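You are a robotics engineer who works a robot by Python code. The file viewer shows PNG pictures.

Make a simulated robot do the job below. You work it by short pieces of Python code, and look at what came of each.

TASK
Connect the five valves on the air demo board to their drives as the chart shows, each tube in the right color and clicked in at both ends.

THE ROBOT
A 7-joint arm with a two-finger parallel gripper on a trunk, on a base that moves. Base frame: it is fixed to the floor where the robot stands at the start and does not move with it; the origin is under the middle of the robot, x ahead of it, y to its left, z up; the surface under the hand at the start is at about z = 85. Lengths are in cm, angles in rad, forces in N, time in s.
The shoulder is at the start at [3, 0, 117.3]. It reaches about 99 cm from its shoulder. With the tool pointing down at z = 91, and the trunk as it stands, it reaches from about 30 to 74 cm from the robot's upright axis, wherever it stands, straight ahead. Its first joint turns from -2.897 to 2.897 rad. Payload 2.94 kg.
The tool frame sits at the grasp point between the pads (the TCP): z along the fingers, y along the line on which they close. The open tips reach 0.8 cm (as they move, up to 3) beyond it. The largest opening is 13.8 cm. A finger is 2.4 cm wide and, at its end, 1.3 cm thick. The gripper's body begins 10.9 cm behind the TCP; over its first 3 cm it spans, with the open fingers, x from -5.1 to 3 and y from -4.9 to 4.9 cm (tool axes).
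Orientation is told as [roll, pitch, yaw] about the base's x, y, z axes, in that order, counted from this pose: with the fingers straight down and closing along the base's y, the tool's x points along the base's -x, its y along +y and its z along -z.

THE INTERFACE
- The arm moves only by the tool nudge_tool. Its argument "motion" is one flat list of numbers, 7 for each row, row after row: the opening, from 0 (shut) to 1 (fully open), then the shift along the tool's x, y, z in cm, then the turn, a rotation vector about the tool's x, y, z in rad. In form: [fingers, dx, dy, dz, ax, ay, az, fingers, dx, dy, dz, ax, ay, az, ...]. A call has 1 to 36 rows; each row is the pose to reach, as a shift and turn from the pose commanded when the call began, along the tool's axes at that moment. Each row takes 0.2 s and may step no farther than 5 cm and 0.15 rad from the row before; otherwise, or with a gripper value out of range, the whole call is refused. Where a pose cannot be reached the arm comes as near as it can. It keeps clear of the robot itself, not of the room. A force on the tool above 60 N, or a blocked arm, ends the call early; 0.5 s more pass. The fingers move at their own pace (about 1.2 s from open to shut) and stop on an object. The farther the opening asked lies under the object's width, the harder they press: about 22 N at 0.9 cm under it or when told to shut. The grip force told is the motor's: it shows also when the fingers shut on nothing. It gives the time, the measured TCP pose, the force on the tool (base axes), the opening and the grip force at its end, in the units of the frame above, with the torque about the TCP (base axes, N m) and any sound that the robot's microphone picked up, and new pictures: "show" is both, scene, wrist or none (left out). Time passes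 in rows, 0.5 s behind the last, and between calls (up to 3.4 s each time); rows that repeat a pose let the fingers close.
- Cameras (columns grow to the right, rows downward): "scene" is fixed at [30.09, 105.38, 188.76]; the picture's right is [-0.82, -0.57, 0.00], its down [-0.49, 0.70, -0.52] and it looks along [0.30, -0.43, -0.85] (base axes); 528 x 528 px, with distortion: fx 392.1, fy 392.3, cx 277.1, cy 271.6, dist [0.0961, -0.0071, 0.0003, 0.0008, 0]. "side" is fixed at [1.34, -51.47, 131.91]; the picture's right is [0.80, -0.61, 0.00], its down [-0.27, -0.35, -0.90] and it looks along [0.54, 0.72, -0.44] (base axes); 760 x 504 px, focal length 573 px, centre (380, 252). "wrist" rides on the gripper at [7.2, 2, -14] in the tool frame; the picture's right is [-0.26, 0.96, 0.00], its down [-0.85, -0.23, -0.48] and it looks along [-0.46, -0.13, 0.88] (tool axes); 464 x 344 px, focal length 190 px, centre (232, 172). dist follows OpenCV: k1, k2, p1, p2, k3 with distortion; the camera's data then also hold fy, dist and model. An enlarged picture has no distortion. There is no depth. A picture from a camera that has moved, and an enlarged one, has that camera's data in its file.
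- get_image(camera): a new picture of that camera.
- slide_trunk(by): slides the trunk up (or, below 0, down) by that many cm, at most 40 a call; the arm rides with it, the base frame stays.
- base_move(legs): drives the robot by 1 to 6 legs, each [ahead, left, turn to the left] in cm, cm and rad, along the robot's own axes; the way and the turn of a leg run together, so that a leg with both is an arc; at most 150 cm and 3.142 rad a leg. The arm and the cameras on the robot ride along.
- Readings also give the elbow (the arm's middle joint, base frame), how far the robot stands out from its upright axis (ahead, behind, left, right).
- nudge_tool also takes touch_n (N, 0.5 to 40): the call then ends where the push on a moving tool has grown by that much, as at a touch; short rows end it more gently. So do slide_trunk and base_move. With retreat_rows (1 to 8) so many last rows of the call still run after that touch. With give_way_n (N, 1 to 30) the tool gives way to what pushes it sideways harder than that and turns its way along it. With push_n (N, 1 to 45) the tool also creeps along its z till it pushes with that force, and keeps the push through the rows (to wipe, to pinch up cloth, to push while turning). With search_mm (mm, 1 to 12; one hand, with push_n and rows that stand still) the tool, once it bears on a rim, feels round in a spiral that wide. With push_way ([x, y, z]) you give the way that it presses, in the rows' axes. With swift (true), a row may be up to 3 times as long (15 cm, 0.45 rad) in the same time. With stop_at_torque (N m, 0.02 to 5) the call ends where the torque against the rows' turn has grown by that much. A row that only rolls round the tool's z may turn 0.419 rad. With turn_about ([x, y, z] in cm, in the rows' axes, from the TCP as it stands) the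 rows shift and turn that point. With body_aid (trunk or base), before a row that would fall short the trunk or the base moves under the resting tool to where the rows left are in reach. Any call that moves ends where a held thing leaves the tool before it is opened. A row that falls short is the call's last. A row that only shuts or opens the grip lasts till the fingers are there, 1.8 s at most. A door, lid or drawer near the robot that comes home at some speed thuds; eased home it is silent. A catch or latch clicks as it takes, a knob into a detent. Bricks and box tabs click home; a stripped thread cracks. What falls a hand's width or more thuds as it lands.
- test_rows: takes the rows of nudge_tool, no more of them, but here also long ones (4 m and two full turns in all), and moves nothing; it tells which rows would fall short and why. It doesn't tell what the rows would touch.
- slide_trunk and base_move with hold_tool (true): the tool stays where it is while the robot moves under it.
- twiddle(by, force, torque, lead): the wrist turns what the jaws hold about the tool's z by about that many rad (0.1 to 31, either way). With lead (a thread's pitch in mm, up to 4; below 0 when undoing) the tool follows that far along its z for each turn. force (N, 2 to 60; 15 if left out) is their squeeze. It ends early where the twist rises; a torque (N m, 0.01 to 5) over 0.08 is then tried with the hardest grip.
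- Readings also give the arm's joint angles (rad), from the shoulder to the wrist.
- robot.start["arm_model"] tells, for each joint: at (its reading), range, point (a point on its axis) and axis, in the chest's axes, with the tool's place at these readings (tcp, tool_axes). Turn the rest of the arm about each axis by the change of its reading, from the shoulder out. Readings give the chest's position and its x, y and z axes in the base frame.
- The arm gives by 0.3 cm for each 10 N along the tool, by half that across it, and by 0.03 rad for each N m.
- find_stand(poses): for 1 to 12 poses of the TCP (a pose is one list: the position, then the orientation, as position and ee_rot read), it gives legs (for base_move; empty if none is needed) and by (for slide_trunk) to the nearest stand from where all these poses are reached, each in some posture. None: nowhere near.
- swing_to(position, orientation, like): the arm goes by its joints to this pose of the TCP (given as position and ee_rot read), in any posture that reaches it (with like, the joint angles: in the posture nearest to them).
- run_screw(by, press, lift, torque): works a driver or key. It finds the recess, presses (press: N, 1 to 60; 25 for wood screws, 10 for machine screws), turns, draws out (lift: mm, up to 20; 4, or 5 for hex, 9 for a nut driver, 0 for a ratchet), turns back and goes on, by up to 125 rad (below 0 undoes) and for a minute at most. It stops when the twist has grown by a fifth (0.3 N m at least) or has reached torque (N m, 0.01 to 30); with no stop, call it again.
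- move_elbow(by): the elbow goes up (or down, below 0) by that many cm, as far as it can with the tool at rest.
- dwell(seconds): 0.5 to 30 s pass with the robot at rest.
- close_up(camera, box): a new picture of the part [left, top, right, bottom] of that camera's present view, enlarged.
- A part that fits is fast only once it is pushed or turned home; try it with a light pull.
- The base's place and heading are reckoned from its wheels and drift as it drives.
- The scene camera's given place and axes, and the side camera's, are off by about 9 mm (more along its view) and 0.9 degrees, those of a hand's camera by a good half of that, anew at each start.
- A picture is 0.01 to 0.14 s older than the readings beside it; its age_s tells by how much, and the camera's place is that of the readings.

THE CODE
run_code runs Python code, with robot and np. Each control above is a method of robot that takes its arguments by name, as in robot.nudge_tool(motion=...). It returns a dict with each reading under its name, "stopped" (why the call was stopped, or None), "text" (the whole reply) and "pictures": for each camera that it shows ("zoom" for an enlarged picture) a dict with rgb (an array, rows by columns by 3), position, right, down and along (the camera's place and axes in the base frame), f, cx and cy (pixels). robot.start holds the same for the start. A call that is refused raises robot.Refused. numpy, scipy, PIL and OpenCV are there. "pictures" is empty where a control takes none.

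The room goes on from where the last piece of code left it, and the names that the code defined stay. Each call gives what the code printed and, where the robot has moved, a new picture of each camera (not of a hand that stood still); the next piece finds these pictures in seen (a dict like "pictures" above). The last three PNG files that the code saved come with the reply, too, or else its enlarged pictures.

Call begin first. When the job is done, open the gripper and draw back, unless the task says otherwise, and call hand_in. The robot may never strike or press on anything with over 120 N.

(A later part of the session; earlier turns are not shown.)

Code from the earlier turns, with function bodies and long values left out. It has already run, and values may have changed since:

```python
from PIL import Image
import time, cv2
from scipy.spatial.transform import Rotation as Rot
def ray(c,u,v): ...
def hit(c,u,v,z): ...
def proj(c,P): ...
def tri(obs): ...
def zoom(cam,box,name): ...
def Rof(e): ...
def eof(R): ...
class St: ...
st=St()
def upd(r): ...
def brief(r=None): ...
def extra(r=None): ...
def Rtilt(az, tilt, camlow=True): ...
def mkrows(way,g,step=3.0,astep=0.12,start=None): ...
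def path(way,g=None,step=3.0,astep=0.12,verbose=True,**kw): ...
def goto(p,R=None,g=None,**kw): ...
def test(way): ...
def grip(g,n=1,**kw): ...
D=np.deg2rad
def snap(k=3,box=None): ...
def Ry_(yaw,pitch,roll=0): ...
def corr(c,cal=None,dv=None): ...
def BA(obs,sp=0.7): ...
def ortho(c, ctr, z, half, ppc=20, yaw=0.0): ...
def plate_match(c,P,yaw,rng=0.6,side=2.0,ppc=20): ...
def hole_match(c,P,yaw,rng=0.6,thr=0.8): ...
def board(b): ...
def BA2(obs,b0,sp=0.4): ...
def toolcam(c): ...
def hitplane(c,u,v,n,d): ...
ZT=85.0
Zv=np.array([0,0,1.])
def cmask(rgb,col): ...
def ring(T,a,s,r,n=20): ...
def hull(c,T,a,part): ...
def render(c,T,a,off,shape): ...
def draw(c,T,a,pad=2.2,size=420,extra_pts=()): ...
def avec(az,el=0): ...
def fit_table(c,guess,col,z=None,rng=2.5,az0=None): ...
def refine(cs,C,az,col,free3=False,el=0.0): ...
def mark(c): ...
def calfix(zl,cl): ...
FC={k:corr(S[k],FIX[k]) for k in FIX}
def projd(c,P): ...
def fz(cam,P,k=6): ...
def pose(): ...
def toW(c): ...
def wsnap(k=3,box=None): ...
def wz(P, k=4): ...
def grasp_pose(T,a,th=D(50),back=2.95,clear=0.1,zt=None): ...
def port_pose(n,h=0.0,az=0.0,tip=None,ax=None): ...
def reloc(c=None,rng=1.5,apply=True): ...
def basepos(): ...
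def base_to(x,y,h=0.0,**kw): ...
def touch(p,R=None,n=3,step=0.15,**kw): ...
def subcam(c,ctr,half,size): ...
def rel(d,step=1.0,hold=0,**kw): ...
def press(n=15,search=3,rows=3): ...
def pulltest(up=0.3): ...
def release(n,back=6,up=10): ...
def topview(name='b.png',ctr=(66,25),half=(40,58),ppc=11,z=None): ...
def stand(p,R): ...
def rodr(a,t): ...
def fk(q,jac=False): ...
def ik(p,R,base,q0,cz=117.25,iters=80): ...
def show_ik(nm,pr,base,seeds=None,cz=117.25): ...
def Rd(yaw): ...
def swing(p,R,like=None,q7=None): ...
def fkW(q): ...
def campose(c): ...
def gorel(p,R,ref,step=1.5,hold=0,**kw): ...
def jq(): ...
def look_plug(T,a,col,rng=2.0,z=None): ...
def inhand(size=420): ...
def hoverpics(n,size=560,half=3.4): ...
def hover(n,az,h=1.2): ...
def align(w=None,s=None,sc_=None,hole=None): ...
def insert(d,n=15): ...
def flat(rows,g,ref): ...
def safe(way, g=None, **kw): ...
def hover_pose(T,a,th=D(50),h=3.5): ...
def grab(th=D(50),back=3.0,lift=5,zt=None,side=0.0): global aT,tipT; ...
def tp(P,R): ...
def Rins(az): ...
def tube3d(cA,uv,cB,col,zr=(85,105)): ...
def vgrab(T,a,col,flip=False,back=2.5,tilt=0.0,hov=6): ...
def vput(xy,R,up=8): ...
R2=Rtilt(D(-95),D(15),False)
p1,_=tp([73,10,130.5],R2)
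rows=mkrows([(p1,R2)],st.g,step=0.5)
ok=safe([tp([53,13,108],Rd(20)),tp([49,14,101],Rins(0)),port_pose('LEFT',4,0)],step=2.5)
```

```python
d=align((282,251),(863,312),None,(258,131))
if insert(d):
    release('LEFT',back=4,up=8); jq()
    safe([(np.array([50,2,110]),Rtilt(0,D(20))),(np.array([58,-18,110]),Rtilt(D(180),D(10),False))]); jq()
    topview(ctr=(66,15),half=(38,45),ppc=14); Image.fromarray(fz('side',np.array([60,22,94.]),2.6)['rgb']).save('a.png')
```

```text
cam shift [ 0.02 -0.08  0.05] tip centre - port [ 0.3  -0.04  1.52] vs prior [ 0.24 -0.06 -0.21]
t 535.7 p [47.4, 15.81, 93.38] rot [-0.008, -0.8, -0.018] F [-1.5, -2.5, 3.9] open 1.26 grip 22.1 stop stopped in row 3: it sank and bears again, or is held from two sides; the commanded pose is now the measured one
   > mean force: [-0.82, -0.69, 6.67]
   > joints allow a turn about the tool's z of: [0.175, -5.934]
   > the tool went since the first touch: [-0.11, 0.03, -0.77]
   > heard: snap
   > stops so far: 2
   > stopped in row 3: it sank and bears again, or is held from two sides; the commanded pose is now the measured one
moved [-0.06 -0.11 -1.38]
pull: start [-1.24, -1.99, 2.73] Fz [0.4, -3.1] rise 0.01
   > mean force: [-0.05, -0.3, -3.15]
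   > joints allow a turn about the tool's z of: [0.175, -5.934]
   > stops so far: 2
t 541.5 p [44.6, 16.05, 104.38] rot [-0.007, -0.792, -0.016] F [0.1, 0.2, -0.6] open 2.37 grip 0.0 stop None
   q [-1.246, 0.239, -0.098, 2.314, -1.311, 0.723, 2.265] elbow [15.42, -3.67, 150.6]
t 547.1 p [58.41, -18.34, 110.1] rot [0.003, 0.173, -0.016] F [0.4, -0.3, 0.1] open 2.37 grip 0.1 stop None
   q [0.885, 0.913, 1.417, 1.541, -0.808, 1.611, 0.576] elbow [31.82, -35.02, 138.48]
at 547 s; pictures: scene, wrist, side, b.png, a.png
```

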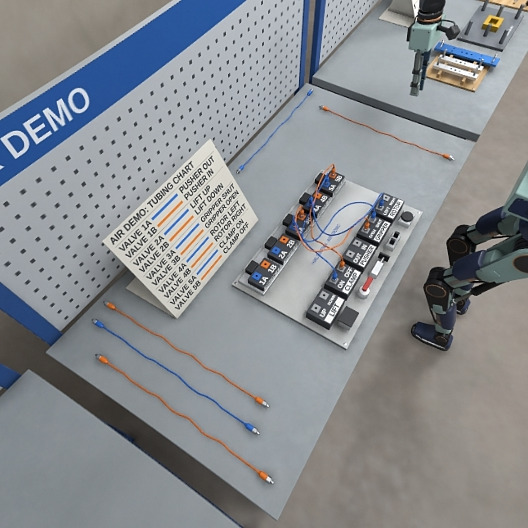

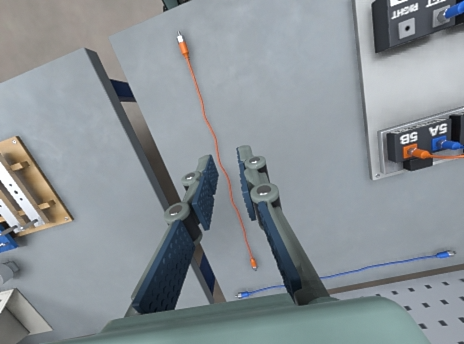

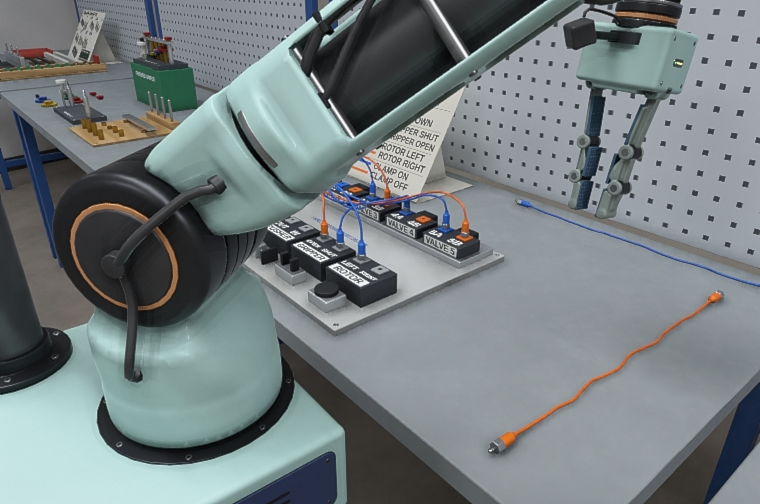

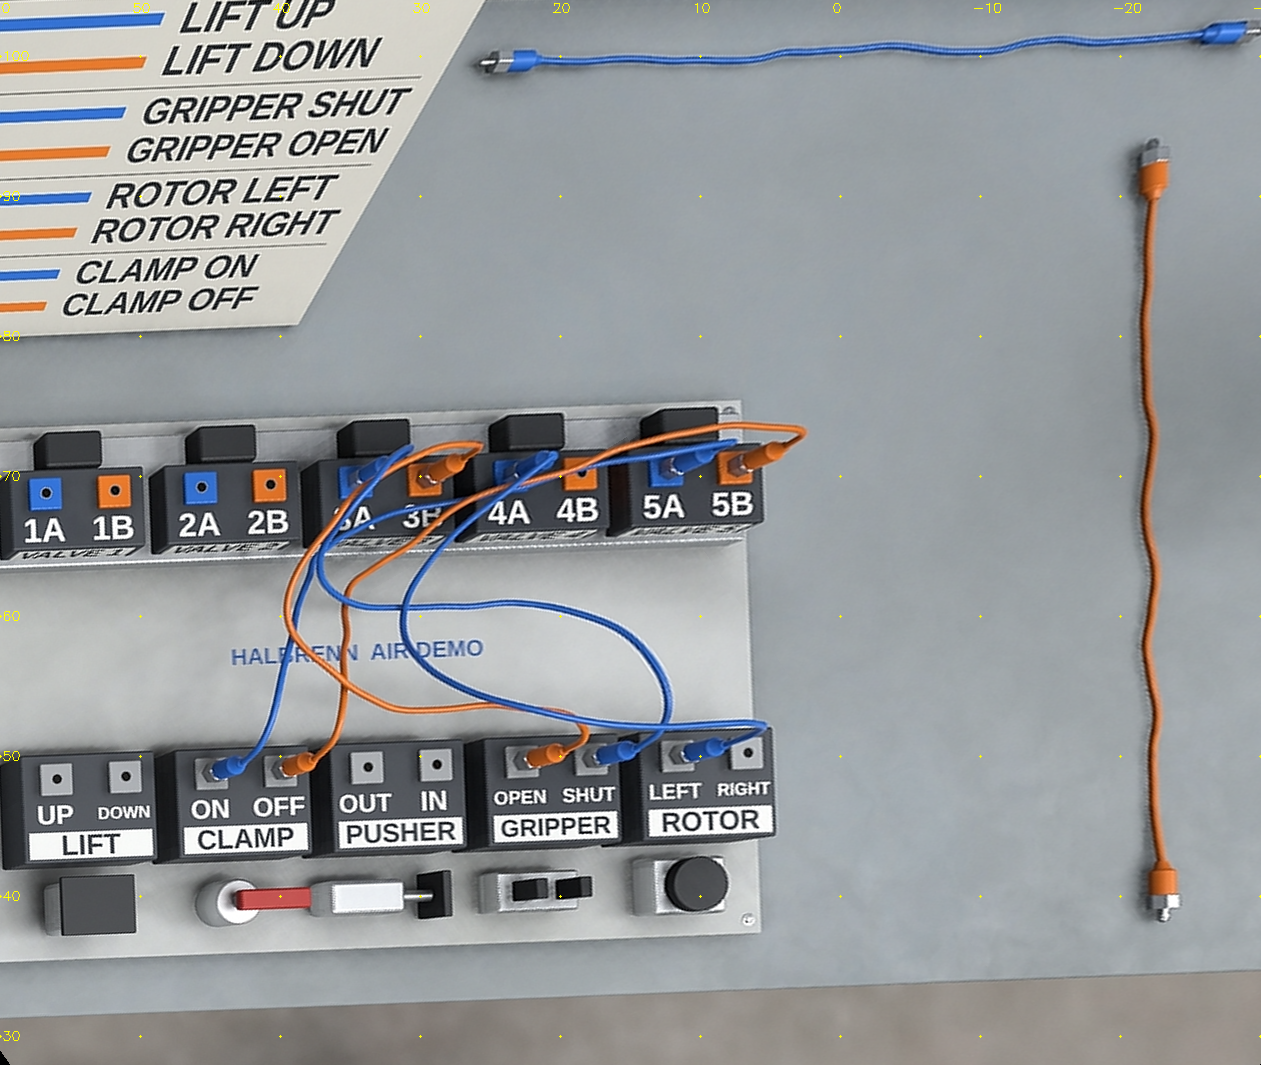

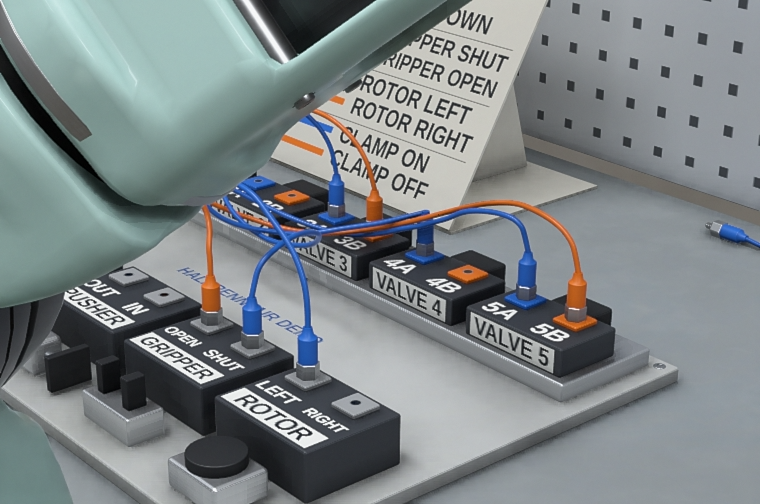

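```python
T,a,e=fit_table(fz('side',np.array([41,-23,85.7])),(41,-23),'o',rng=1.5,az0=D(180)); print(T,a,e)
TH=D(54); aT=np.array([np.cos(TH),0,np.sin(TH)]); ph,Rh=hover_pose(T,a,TH)
show_ik('pick',(ph,Rh),basepos()); show_ik('RIGHT',port_pose('RIGHT',0,0),basepos())
ok=safe([(ph+9*Zv,Rh),(ph,Rh)],g=0.18); jq()
if ok:
    look_plug(T,a,'o')
    if st.fit<0.03: ok=grab(TH)
if ok:
    R=pose()[1]
    ok=safe([tp([45,-18,98],R),tp([50,-4,98],Rtilt(0,D(5))),tp([50,8,96],Rins(-5)),port_pose('RIGHT',3,D(-5))],step=2.5); jq()
    if ok: hover('RIGHT',D(-5))
```

```text
[ 38.18 -22.89  85.66] [-1.   -0.01  0.  ] 0.03149859210520394
pick (np.float64(7.632002759559141), np.float64(-14.845123725289069), np.float64(0.00895433493919775)) err 0.0 margin 0.45 [ 0.07  1.01 -0.11  1.51 -0.05  1.56 -0.15] elbow [ 42.92 -17.03 133.39]
RIGHT (np.float64(7.632002759559141), np.float64(-14.845123725289069), np.float64(0.00895433493919775)) err 0.0 margin 0.21 [-1.7   0.67 -0.93  2.36 -0.07 -0.03  1.07] elbow [ 10.12   9.27 144.22]
t 549.9 p [44.01, -22.7, 90.9] rot [-0.003, 0.945, 0.001] F [0.3, 0.0, 0.4] open 2.48 grip 0.0 stop None
   q [0.665, 1.216, 0.822, 1.513, -0.639, 1.766, 0.41] elbow [40.11, -34.23, 127.35]
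plug [ 38.02 -22.88  85.66] az -178.9 fit 0.0050
second look [ 37.88 -22.88  85.66] fit 0.0068 to go [ 0.16  0.04 -1.3 ]
touch corner z 85.17
opening 1.28 F [-0.11, -0.36, 0.1]
t 556.6 p [42.84, -22.78, 92.69] rot [0.002, 0.938, 0.017] F [0.3, 0.0, -0.1] open 1.28 grip 22.1 stop None
t 563.4 p [48.17, 11.07, 97.54] rot [0.001, -0.633, -0.097] F [0.0, 0.3, 0.2] open 1.28 grip 21.8 stop None
   q [-0.23, 0.478, 0.782, 2.325, -1.569, 0.841, 2.347] elbow [28.95, -8.04, 147.71]
t 564.6 p [48.11, 11.06, 95.99] rot [0.001, -0.633, -0.097] F [-0.2, -0.6, -0.3] open 1.28 grip 22.1 stop None
   q [-0.25, 0.527, 0.756, 2.334, -1.639, 0.852, 2.412] elbow [30.35, -7.59, 146.34]
marks tip [array([263., 251.]), array([857., 323.]), array([1385.,  300.])] cone [array([316., 555.]), array([856.,  18.]), array([1475.,   48.])] hole [256. 147.] tip off [ 0.12 -0.17  1.19]
at 565 s; pictures: scene, wrist, side, a.png
```

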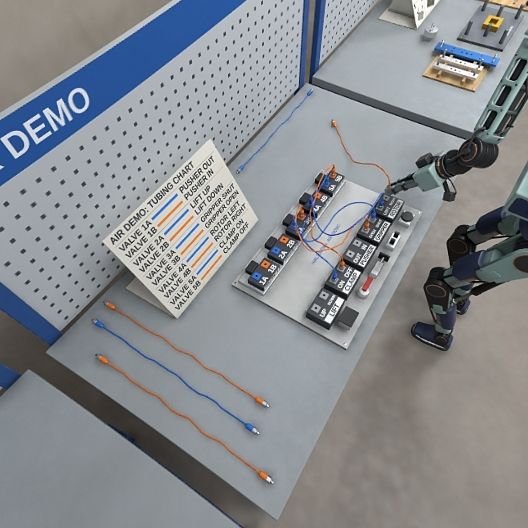

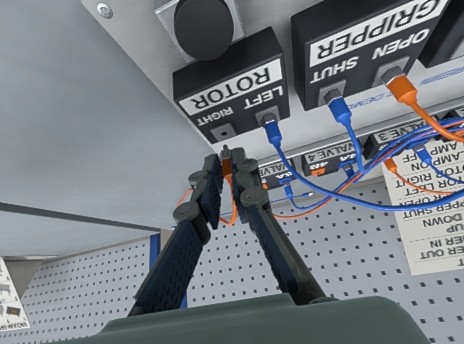

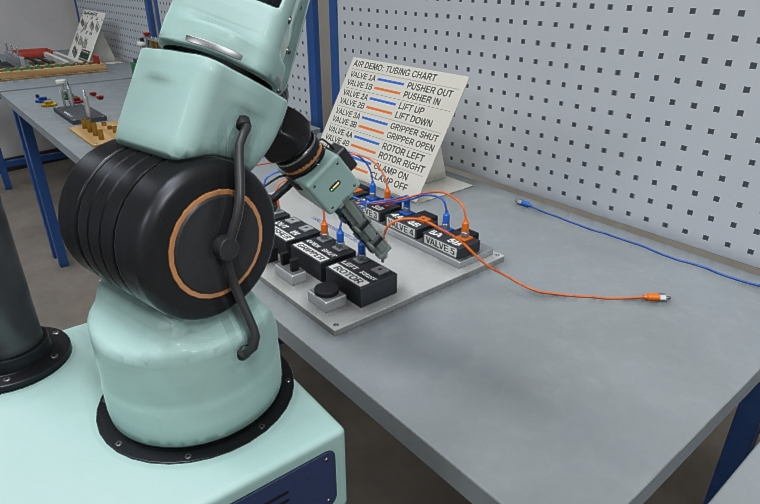

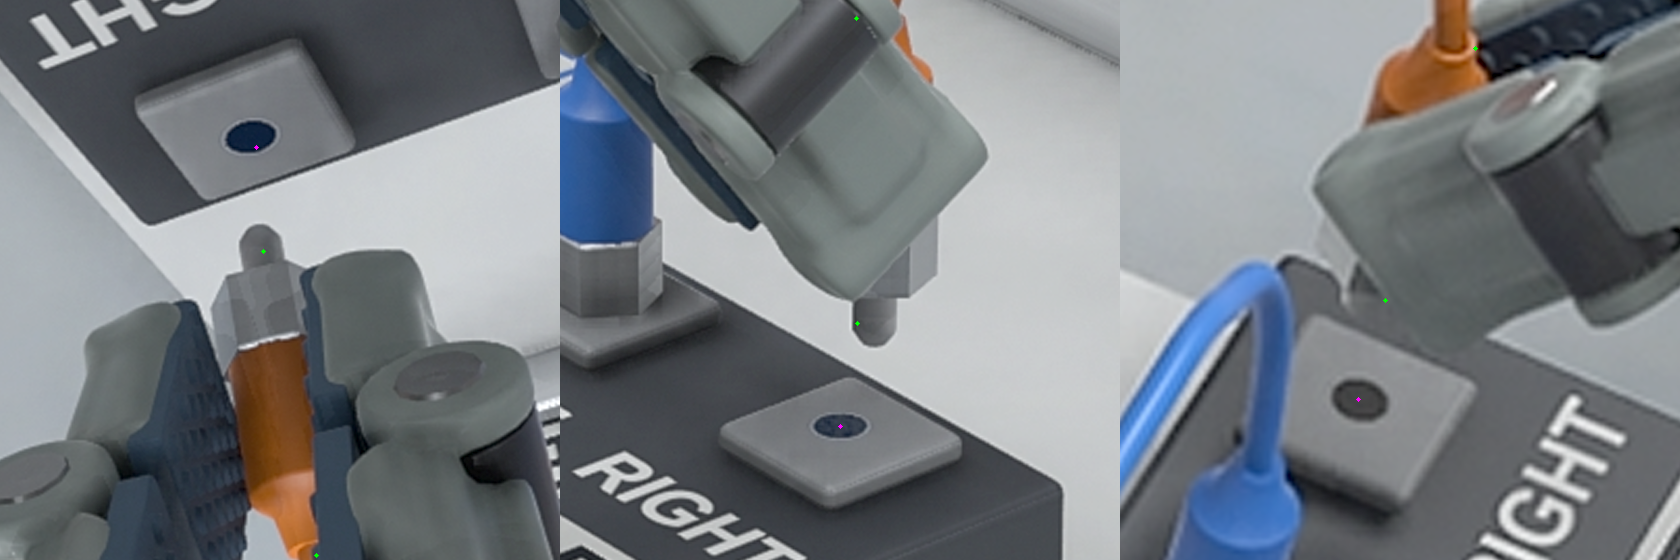

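```python
d=align((261,244),(874,325),None,(250,137))
if insert(d):
    release('RIGHT',back=4,up=7); jq()
    safe([(np.array([54,0,110]),Rtilt(0,D(15))),(np.array([62,2,112]),Rtilt(D(180),D(10),False))]); jq()
    base_to(18,-2,0,hold_tool=True); c=reloc()
    T,a,e=fit_table(fz('side',np.array([83,-15,85.7])),(83,-15),'o',rng=3); print(T,a,e); look_plug(T,a,'o')
```

```text
cam shift [0.09 0.03 0.11] tip centre - port [ 0.36 -0.19  1.35] vs prior [ 0.15 -0.05 -0.19]
t 569.7 p [47.7, 11.16, 93.73] rot [-0.005, -0.669, -0.098] F [-1.8, -1.1, 0.3] open 1.28 grip 21.7 stop stopped in row 3: it sank and bears again, or is held from two sides; the commanded pose is now the measured one
   > mean force: [-0.81, -0.55, 6.49]
   > joints allow a turn about the tool's z of: [0.524, -5.585]
   > the tool went since the first touch: [-0.11, 0.01, -0.77]
   > heard: snap
   > stops so far: 2
   > stopped in row 3: it sank and bears again, or is held from two sides; the commanded pose is now the measured one
moved [-0.05 -0.08 -1.32]
pull: start [-1.44, -1.59, -0.03] Fz [-0.4, -2.7, -6.6] rise 0.01
   > mean force: [-1.18, -0.23, -6.61]
   > joints allow a turn about the tool's z of: [0.524, -5.585]
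   > stops so far: 2
t 577.0 p [45.36, 11.39, 104.49] rot [0.002, -0.67, -0.102] F [0.9, -0.4, 1.1] open 2.36 grip 0.1 stop None
   q [-0.204, 0.234, 0.88, 2.346, -1.286, 0.819, 2.159] elbow [21.2, -9.92, 150.99]
t 579.8 p [62.71, 1.49, 112.03] rot [-0.009, 0.178, -0.009] F [-1.6, 0.5, -0.2] open 2.36 grip 0.0 stop None
   q [0.134, 0.733, 0.768, 1.196, -0.4, 1.548, 0.576] elbow [37.32, -16.08, 142.03]
base [18.18 -1.93 -0.01] None
   > stops so far: 2
reloc: too few 1
[ 85.75 -17.93  85.66] [ 0.77 -0.63  0.  ] 0.007512229071634411
plug [ 84.04 -10.58  85.66] az 167.6 fit 0.0000
at 584 s; pictures: scene, wrist, side, a.png
```

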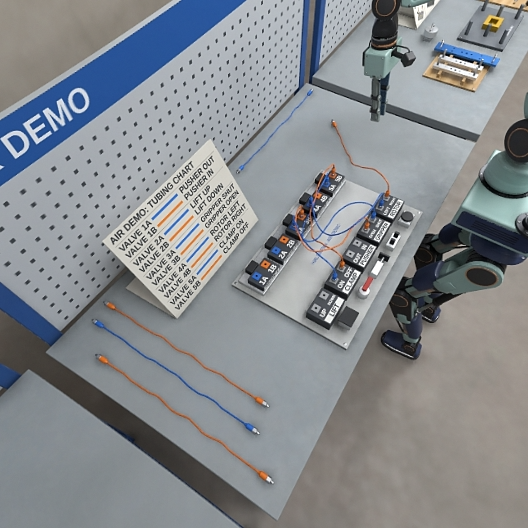

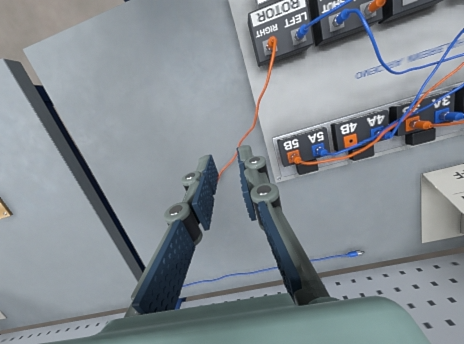

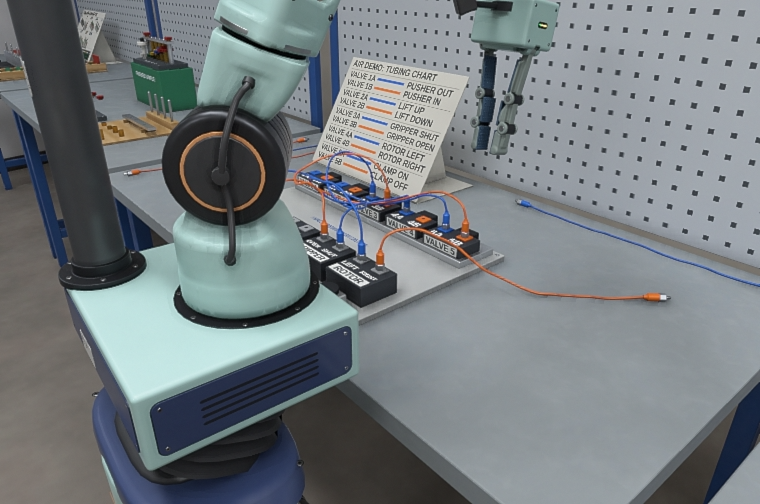

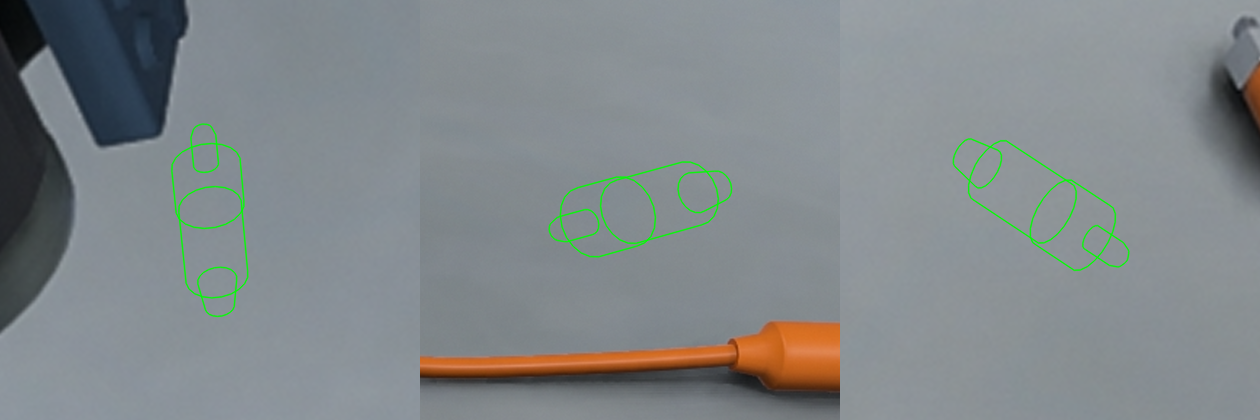

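```python
def look_plug(T,a,col,rng=2.0,z=None):
    T0=T; c=wz(T-2*a); T,a,e=fit_table(c,T-2.8*a,col,rng=rng,az0=np.arctan2(a[1],a[0]),z=z)
    if np.linalg.norm(T-T0)>rng+1: e=1.0
    print('plug',T,'az %.1f'%np.degrees(np.arctan2(a[1],a[0])),'fit %.4f'%e)
    st.T,st.a,st.col,st.c=T,a,col,c; st.fit=e
    Image.fromarray(np.hstack([draw(c,T,a),draw(fz('side',T-2*a),T,a),draw(fz('scene',T-2*a),T,a)])).save('a.png')
safe([(np.array([64,26,117]),Rtilt(D(195),D(12),False))]); c=reloc()
TH=D(52); aT=np.array([np.cos(TH),0,np.sin(TH)]); ph,Rh=hover_pose(T,a,TH)
show_ik('pick',(ph,Rh),basepos()); show_ik('4B',port_pose('4B',0,D(155)),basepos())
ok=safe([(np.array([72,0,116]),Rd(75)),(np.array([78,-10,108]),Rd(140)),(ph+8*Zv,Rh),(ph,Rh)],g=0.18); jq()
if ok:
    look_plug(T,a,'o')
    if st.fit<0.03: ok=grab(TH)
```

```text
t 586.0 p [64.88, 25.7, 116.88] rot [-0.005, 0.212, 0.25] F [0.3, -0.8, 0.5] open 2.36 grip 0.1 stop None
reloc 6 shift [-0.01  0.06] yaw 0.0003 res 0.084
pick (np.float64(18.187302134867952), np.float64(-1.8748681255880761), np.float64(-0.006704294342746959)) err 0.0 margin 0.58 [-0.84  1.24 -1.05  1.99 -0.46 -0.28 -1.44] elbow [ 46.6   21.82 127.23]
4B (np.float64(18.187302134867952), np.float64(-1.8748681255880761), np.float64(-0.006704294342746959)) err 0.0 margin 0.41 [ 0.08  1.26  0.82  0.94 -0.28  1.59 -2.21] elbow [ 56.26  -2.34 126.05]
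t 594.1 p [81.63, -15.49, 91.17] rot [-0.006, 0.902, 2.443] F [-0.7, 0.3, 0.5] open 2.44 grip 0.2 stop None
   q [0.602, 0.998, 0.763, 1.991, -2.246, 1.101, -0.78] elbow [49.02, -18.9, 134.58]
plug [ 85.32 -17.9   85.66] az -40.8 fit 0.0046
second look [ 85.54 -18.03  85.66] fit 0.0113 to go [ 0.05 -0.05 -1.32]
touch corner z 85.20
opening 1.29 F [-0.21, 0.05, 0.04]
t 600.4 p [82.39, -15.77, 92.65] rot [-0.003, 0.907, 2.416] F [-0.4, -0.4, -0.3] open 1.29 grip 21.7 stop None
at 600 s; pictures: scene, wrist, side, a.png
```

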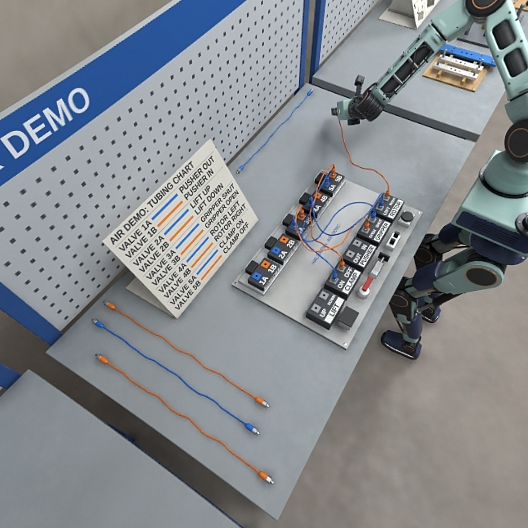

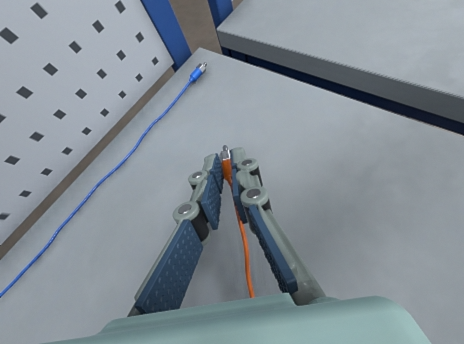

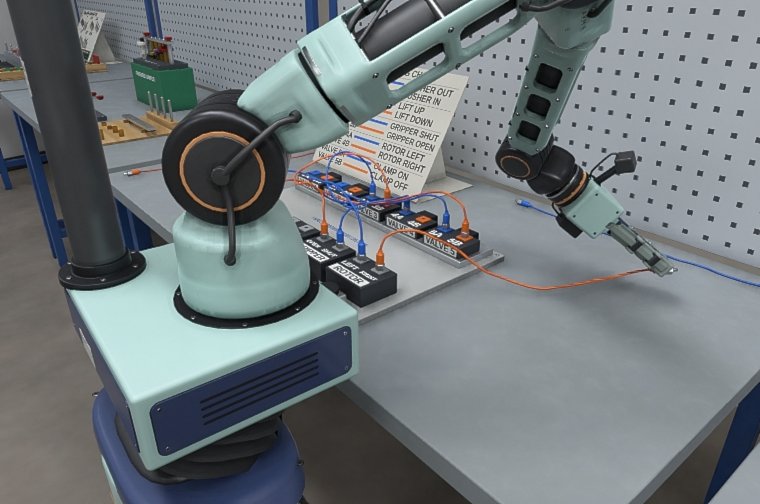

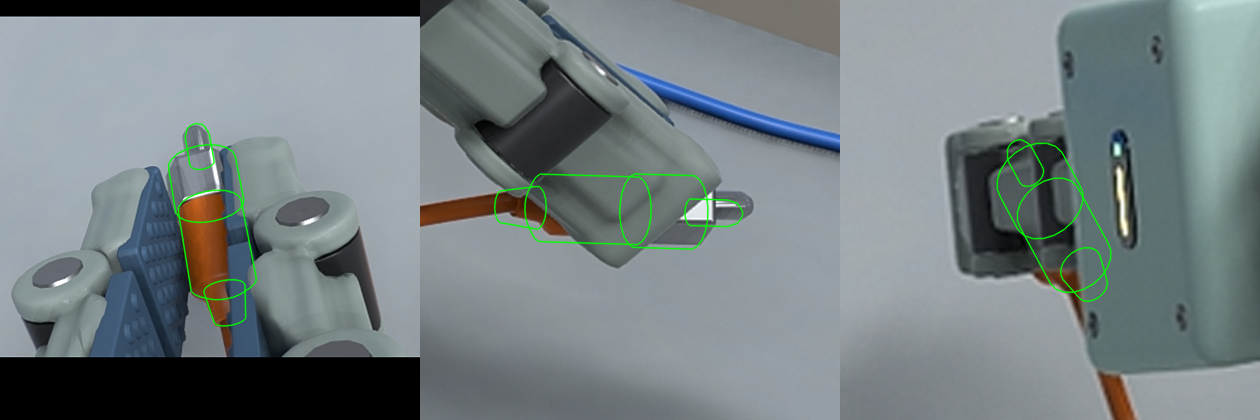

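```python
R=pose()[1]
ok=safe([tp([82,-14,99],R),tp([75,0,110],Rd(140)),tp([71,19,110],Rtilt(D(150),D(20))),tp([73,22,100],Rtilt(D(155),D(33))),tp([72,21.5,94.5],Rins(155)),port_pose('4B',2.2,D(155))],step=2.5); jq()
if ok: hover('4B',D(155))
```

```text
t 611.0 p [70.83, 21.15, 96.64] rot [0.005, -0.665, 2.687] F [-0.1, -0.7, 0.8] open 1.29 grip 21.7 stop None
   q [0.176, 1.381, 1.225, 0.948, -0.609, 1.7, -2.005] elbow [57.11, -5.61, 122.84]
t 612.1 p [70.88, 21.09, 95.92] rot [-0.006, -0.662, 2.694] F [-0.8, -0.2, 0.3] open 1.29 grip 21.8 stop None
   q [0.187, 1.388, 1.222, 0.965, -0.616, 1.679, -2.012] elbow [57.31, -6.14, 121.9]
marks tip [array([273., 255.]), array([835., 309.]), array([1397.,  307.])] cone [array([329., 566.]), array([847., -11.]), array([1431.,   59.])] hole [256. 144.] tip off [-0.03  0.05  1.36]
at 612 s; pictures: scene, wrist, side, a.png
```

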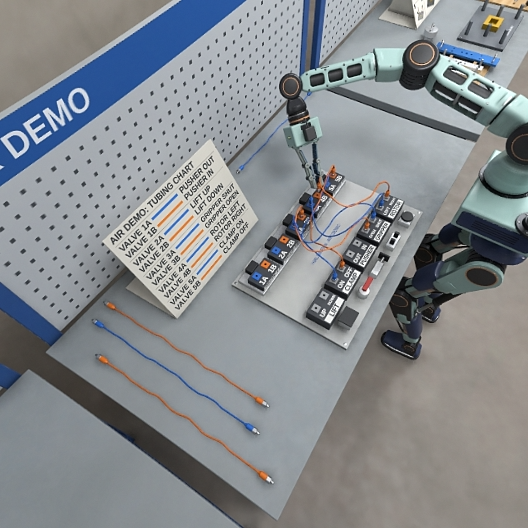

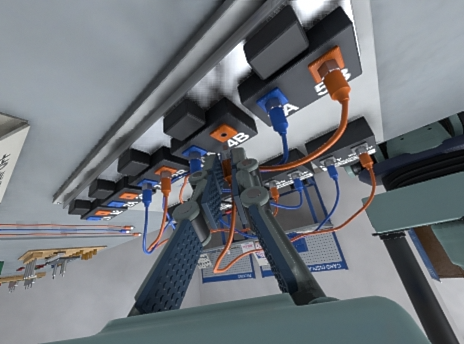

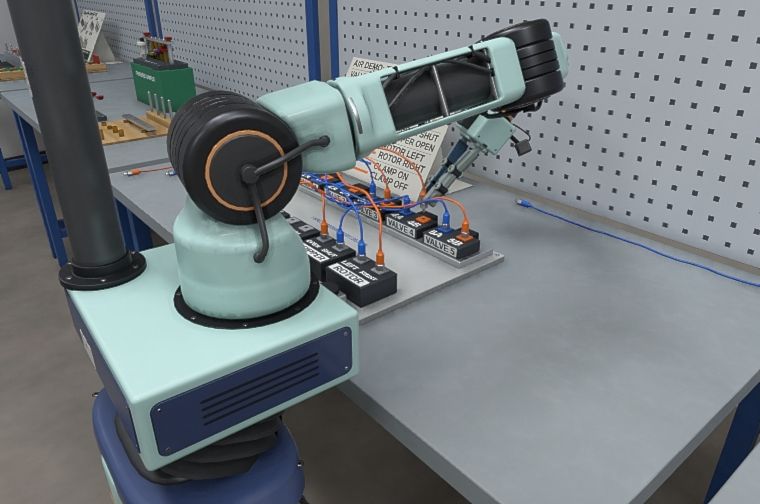

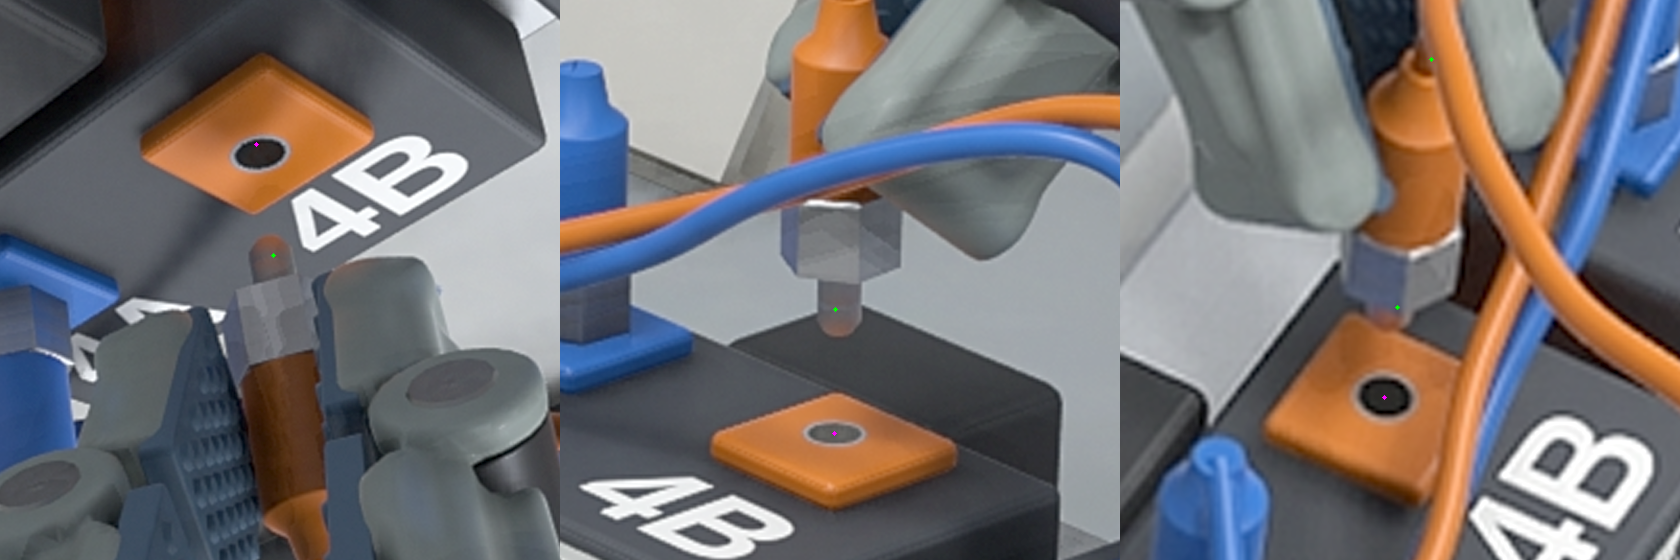

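```python
d=align((271,255),(839,316),(1390,311),(261,154))
if insert(d):
    release('4B',back=5,up=3); jq()
    safe([(np.array([78,12,108]),Rtilt(D(140),D(12))),(np.array([78,0,112]),Rd(70))]); jq()
    topview(ctr=(66,35),half=(40,72),ppc=10); Image.fromarray(fz('side',np.array([60,22,94.]),2.6)['rgb']).save('a.png')
```

```text
cam shift [ 0.08 -0.01 -0.1 ] tip centre - port [0.06 0.06 1.49] vs prior [ 0.01  0.02 -0.01]
t 623.9 p [70.82, 20.87, 93.42] rot [-0.01, -0.673, 2.65] F [-0.3, 0.3, -1.4] open 1.28 grip 22.2 stop stopped in row 3: it sank and bears again, or is held from two sides; the commanded pose is now the measured one
   > mean force: [0.64, 0.85, 7.25]
   > joints allow a turn about the tool's z of: [5.585, -1.047]
   > the tool went since the first touch: [-0.03, -0.15, -0.8]
   > heard: snap
   > stops so far: 2
   > stopped in row 3: it sank and bears again, or is held from two sides; the commanded pose is now the measured one
moved [ 0.04 -0.18 -1.49]
pull: start [-1.23, 0.04, -2.39] Fz [-2.3, -5.9] rise 0.01
   > mean force: [-0.71, -0.33, -5.91]
   > joints allow a turn about the tool's z of: [5.585, -1.047]
   > stops so far: 2
t 630.4 p [73.41, 19.27, 101.09] rot [-0.011, -0.67, 2.648] F [0.1, -0.3, 0.2] open 2.35 grip 0.1 stop None
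   q [0.159, 1.332, 1.201, 0.805, -0.545, 1.794, -2.035] elbow [56.74, -5.22, 124.16]
t 634.5 p [78.43, -0.62, 112.13] rot [0.002, -0.001, 1.209] F [0.7, 0.8, -0.3] open 2.35 grip 0.1 stop None
   q [0.497, 0.735, 0.948, 1.279, -0.583, 1.408, -0.812] elbow [45.68, -12.27, 142.23]
at 634 s; pictures: scene, wrist, side, b.png, a.png
```

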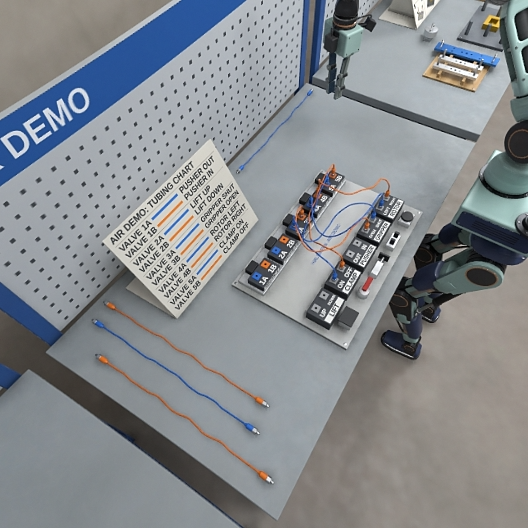

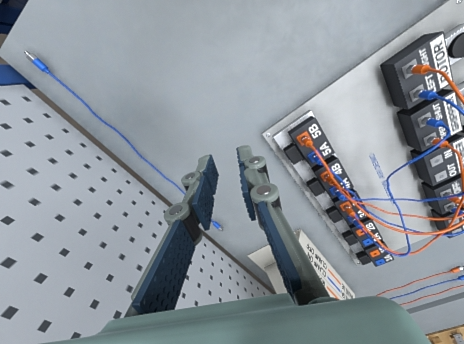

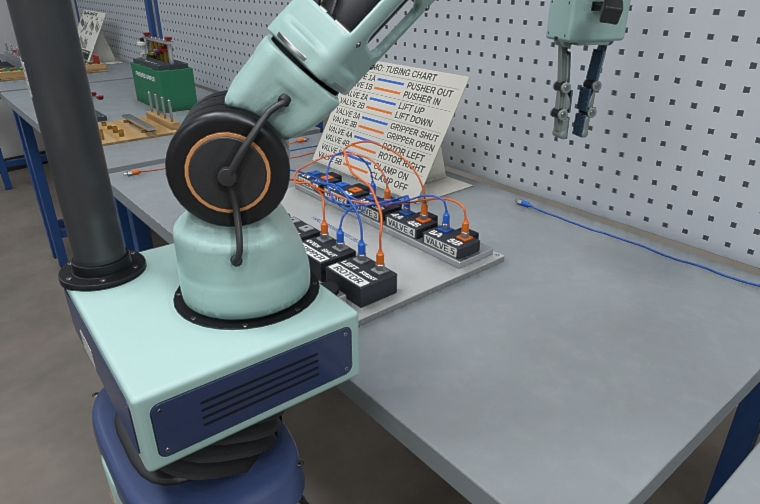

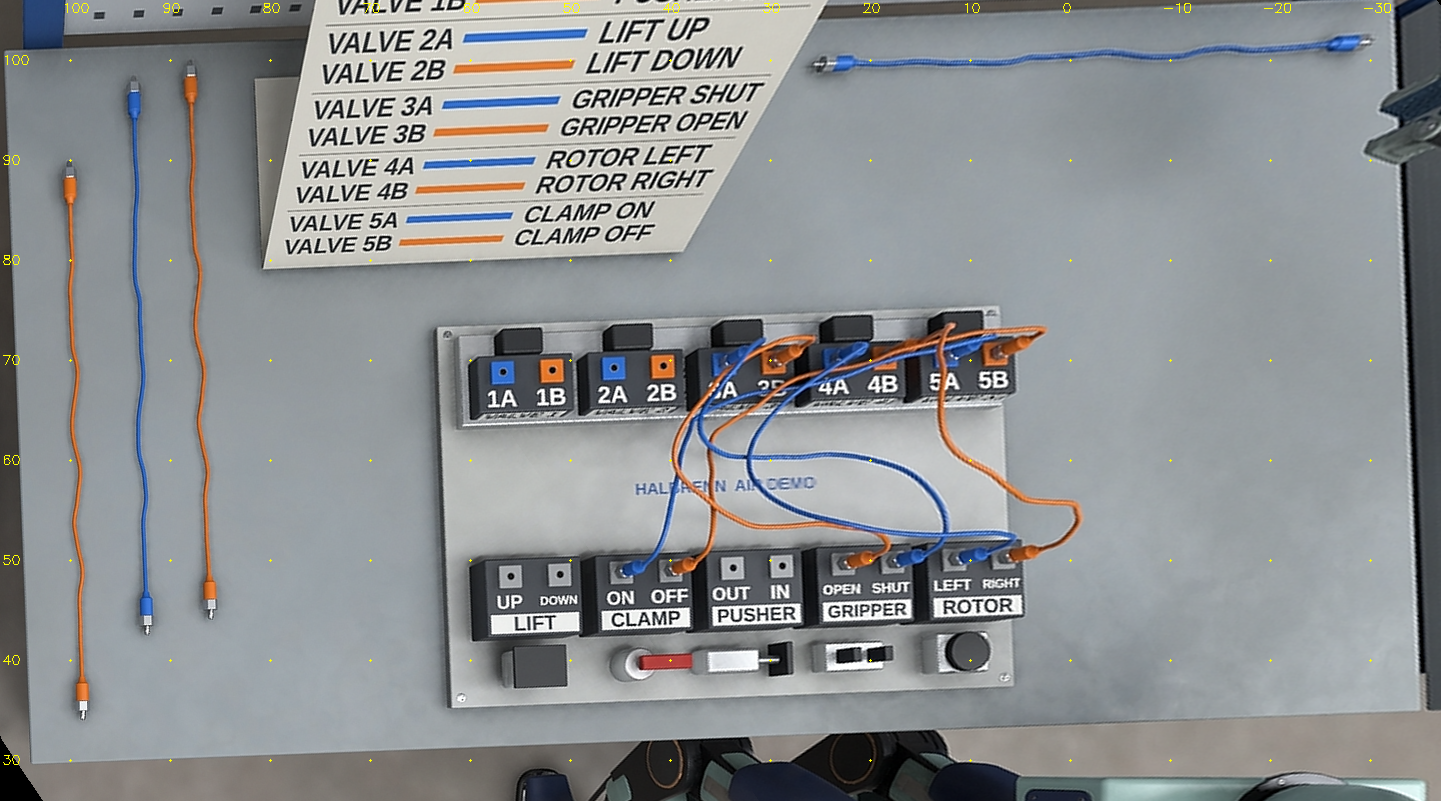

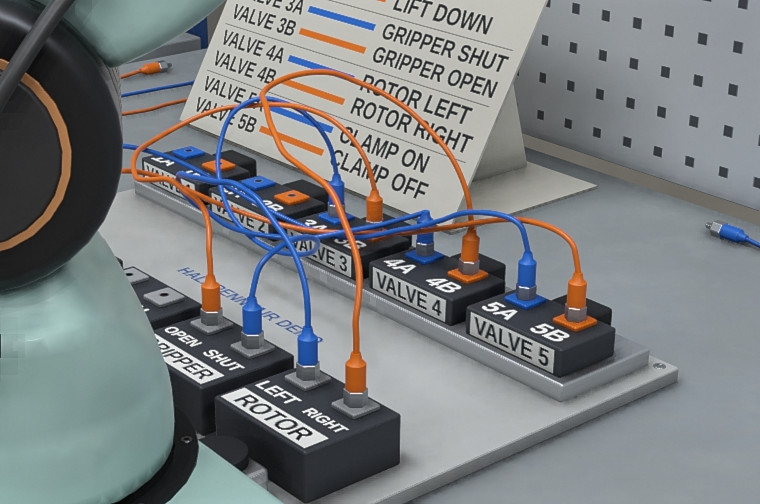

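```python
print('leg foot',hit(FC['side'],170,428,0),'leg top',hit(FC['side'],118,205,81))
safe([(np.array([72,14,118]),Rd(30))])
base_to(20.3,22,0,hold_tool=True)
safe([(np.array([68,34,120]),Rtilt(D(190),D(10),False))]); c=reloc()
T,a,e=fit_table(fz('side',np.array([99.5,23,85.7])),(99.5,23),'b',rng=1.5,az0=D(90)); print(T,a,e)
Rb4=Rot.from_euler('y',D(-14)).as_matrix()@Rtilt(np.arctan2(a[1],a[0]),0)
G=T-2.2*a; G[2]=ZT+0.55; pv=G-Rb4@np.array([0,0,2.65])
show_ik('b4',(pv,Rb4),basepos())
ok=safe([(np.array([80,20,116]),Rd(80)),(np.array([90,21,104]),Rb4),(pv+np.array([-0.8,-1,3]),Rb4)],g=0.18); jq()
if ok: look_plug(T,a,'b')
```

```text
leg foot [ 32.74 100.61   0.  ] leg top [29.46 90.63 81.  ]
t 636.1 p [72.71, 13.68, 117.83] rot [-0.004, 0.001, 0.51] F [-0.2, -0.1, -0.2] open 2.35 grip 0.2 stop None
base [20.01 22.09  0.  ] None
   > stops so far: 2
t 643.3 p [68.8, 33.56, 120.1] rot [-0.002, 0.171, 0.17] F [-0.2, 0.7, 0.7] open 2.35 grip 0.1 stop None
reloc 7 shift [0.13 0.39] yaw 0.0056 res 0.276
[99.79 25.85 85.66] [0.05 1.   0.  ] 0.01640437685036439
b4 (np.float64(20.300295988552683), np.float64(22.262439942975796), np.float64(0.007041842029824963)) err 0.0 margin 0.64 [-0.03  1.28 -0.07  0.68  0.07  0.94 -1.53] elbow [ 58.73  23.52 124.43]
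t 649.1 p [98.33, 21.19, 91.13] rot [-0.242, -0.011, 1.507] F [-0.5, -0.4, -0.4] open 2.53 grip 0.1 stop None
   q [0.286, 1.276, 0.81, 0.806, -0.888, 1.063, -1.192] elbow [58.33, 14.19, 124.75]
plug [99.67 25.9  85.66] az 91.9 fit 0.0064
at 649 s; pictures: scene, wrist, side, a.png
```

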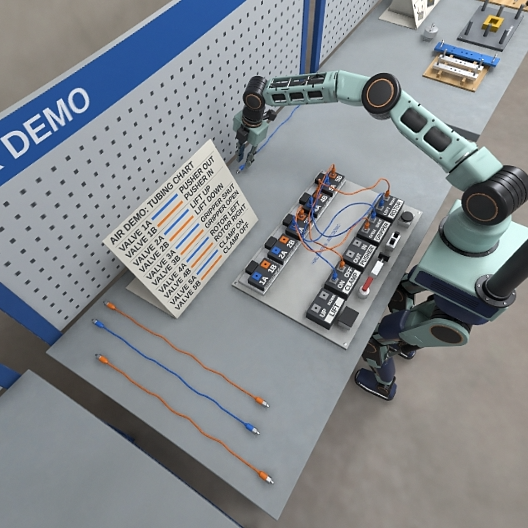

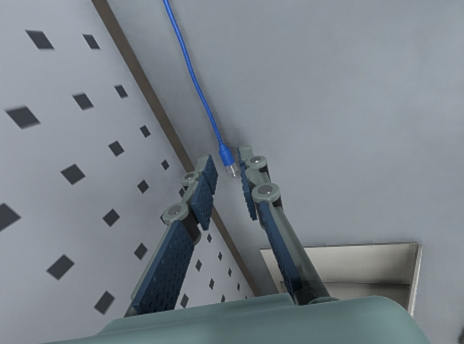

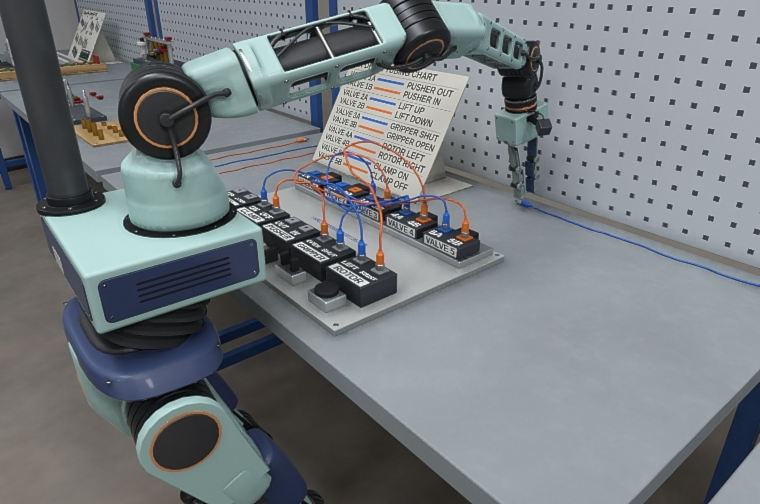

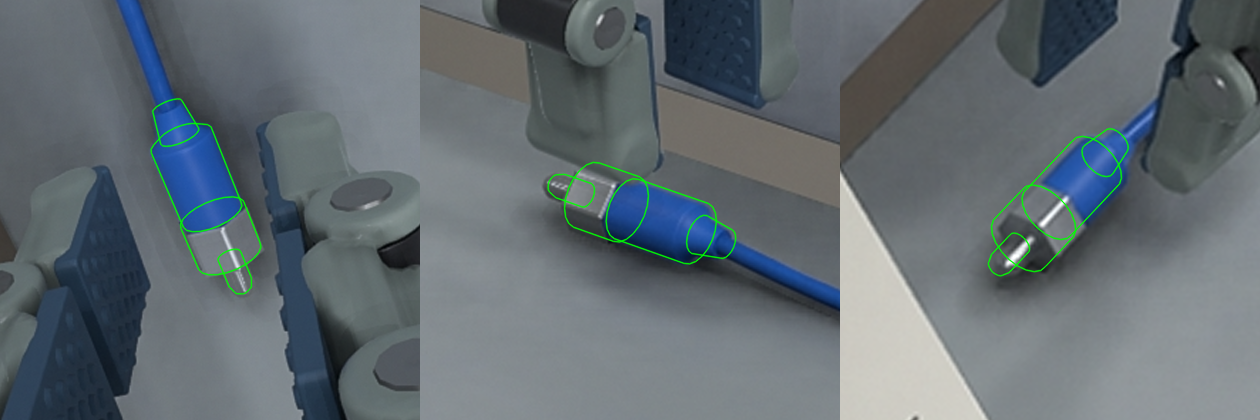

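```python
T,a=st.T,st.a
Rb4=Rot.from_euler('y',D(-11.5)).as_matrix()@Rtilt(np.arctan2(a[1],a[0]),0)
C=T-2.2*a; pv=C-Rb4@np.array([0,0,2.55])
print(test([(pv-0.3*Zv,Rb4)]))
st.g=0.155; gorel(pv+1.2*Zv,Rb4,campose(st.c),hold=2); brief()
c=wz(C); T2,a2,e=refine([c],T-2.8*a,np.arctan2(a[1],a[0]),'b'); pt,Rt=campose(c); d=(T2-2.2*a2-Rt@np.array([0,0,2.55]))-pt; print(e,d)
if e<0.05: rel([d[0],d[1],0])
r=rel([0,0,-2.0],step=0.15,touch_n=3); print('tip z',(pose()[0]+pose()[1]@np.array([0,0,2.6]))[2],bool(r['stopped']))
grip(0.122,2); r=rel([0,0,-0.5],step=0.1,touch_n=2.5); print('tip z',(pose()[0]+pose()[1]@np.array([0,0,2.6]))[2],bool(r['stopped']))
grip(0.0,3); brief(); st.z0=pose()[0][2]
if st.r['opening']>1.1: rel([-2,0,2.5],step=0.7); brief()
Image.fromarray(np.hstack([fz('side',pose()[0]-2.5*Zv)['rgb'],cv2.resize(wz(pose()[0]-2.5*Zv)['rgb'],(680,504))])).save('a.png')
```

```text
every row is in reach
t 650.2 p [99.59, 22.56, 89.35] rot [-0.209, 0.009, 1.592] F [0.1, -0.3, -0.6] open 2.13 grip 0.1 stop None
0.019922118975702167 [-0.07 -0.14 -1.16]
tip z 85.66666028654926 True
tip z 85.62558650329373 True
t 655.9 p [99.58, 22.43, 88.2] rot [-0.209, 0.008, 1.589] F [-0.5, 0.1, 0.3] open 1.39 grip 22.0 stop None
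t 657.4 p [97.72, 22.4, 90.63] rot [-0.209, 0.008, 1.589] F [-0.8, -0.2, -0.7] open 1.39 grip 22.1 stop None
at 657 s; pictures: scene, wrist, side, a.png
```

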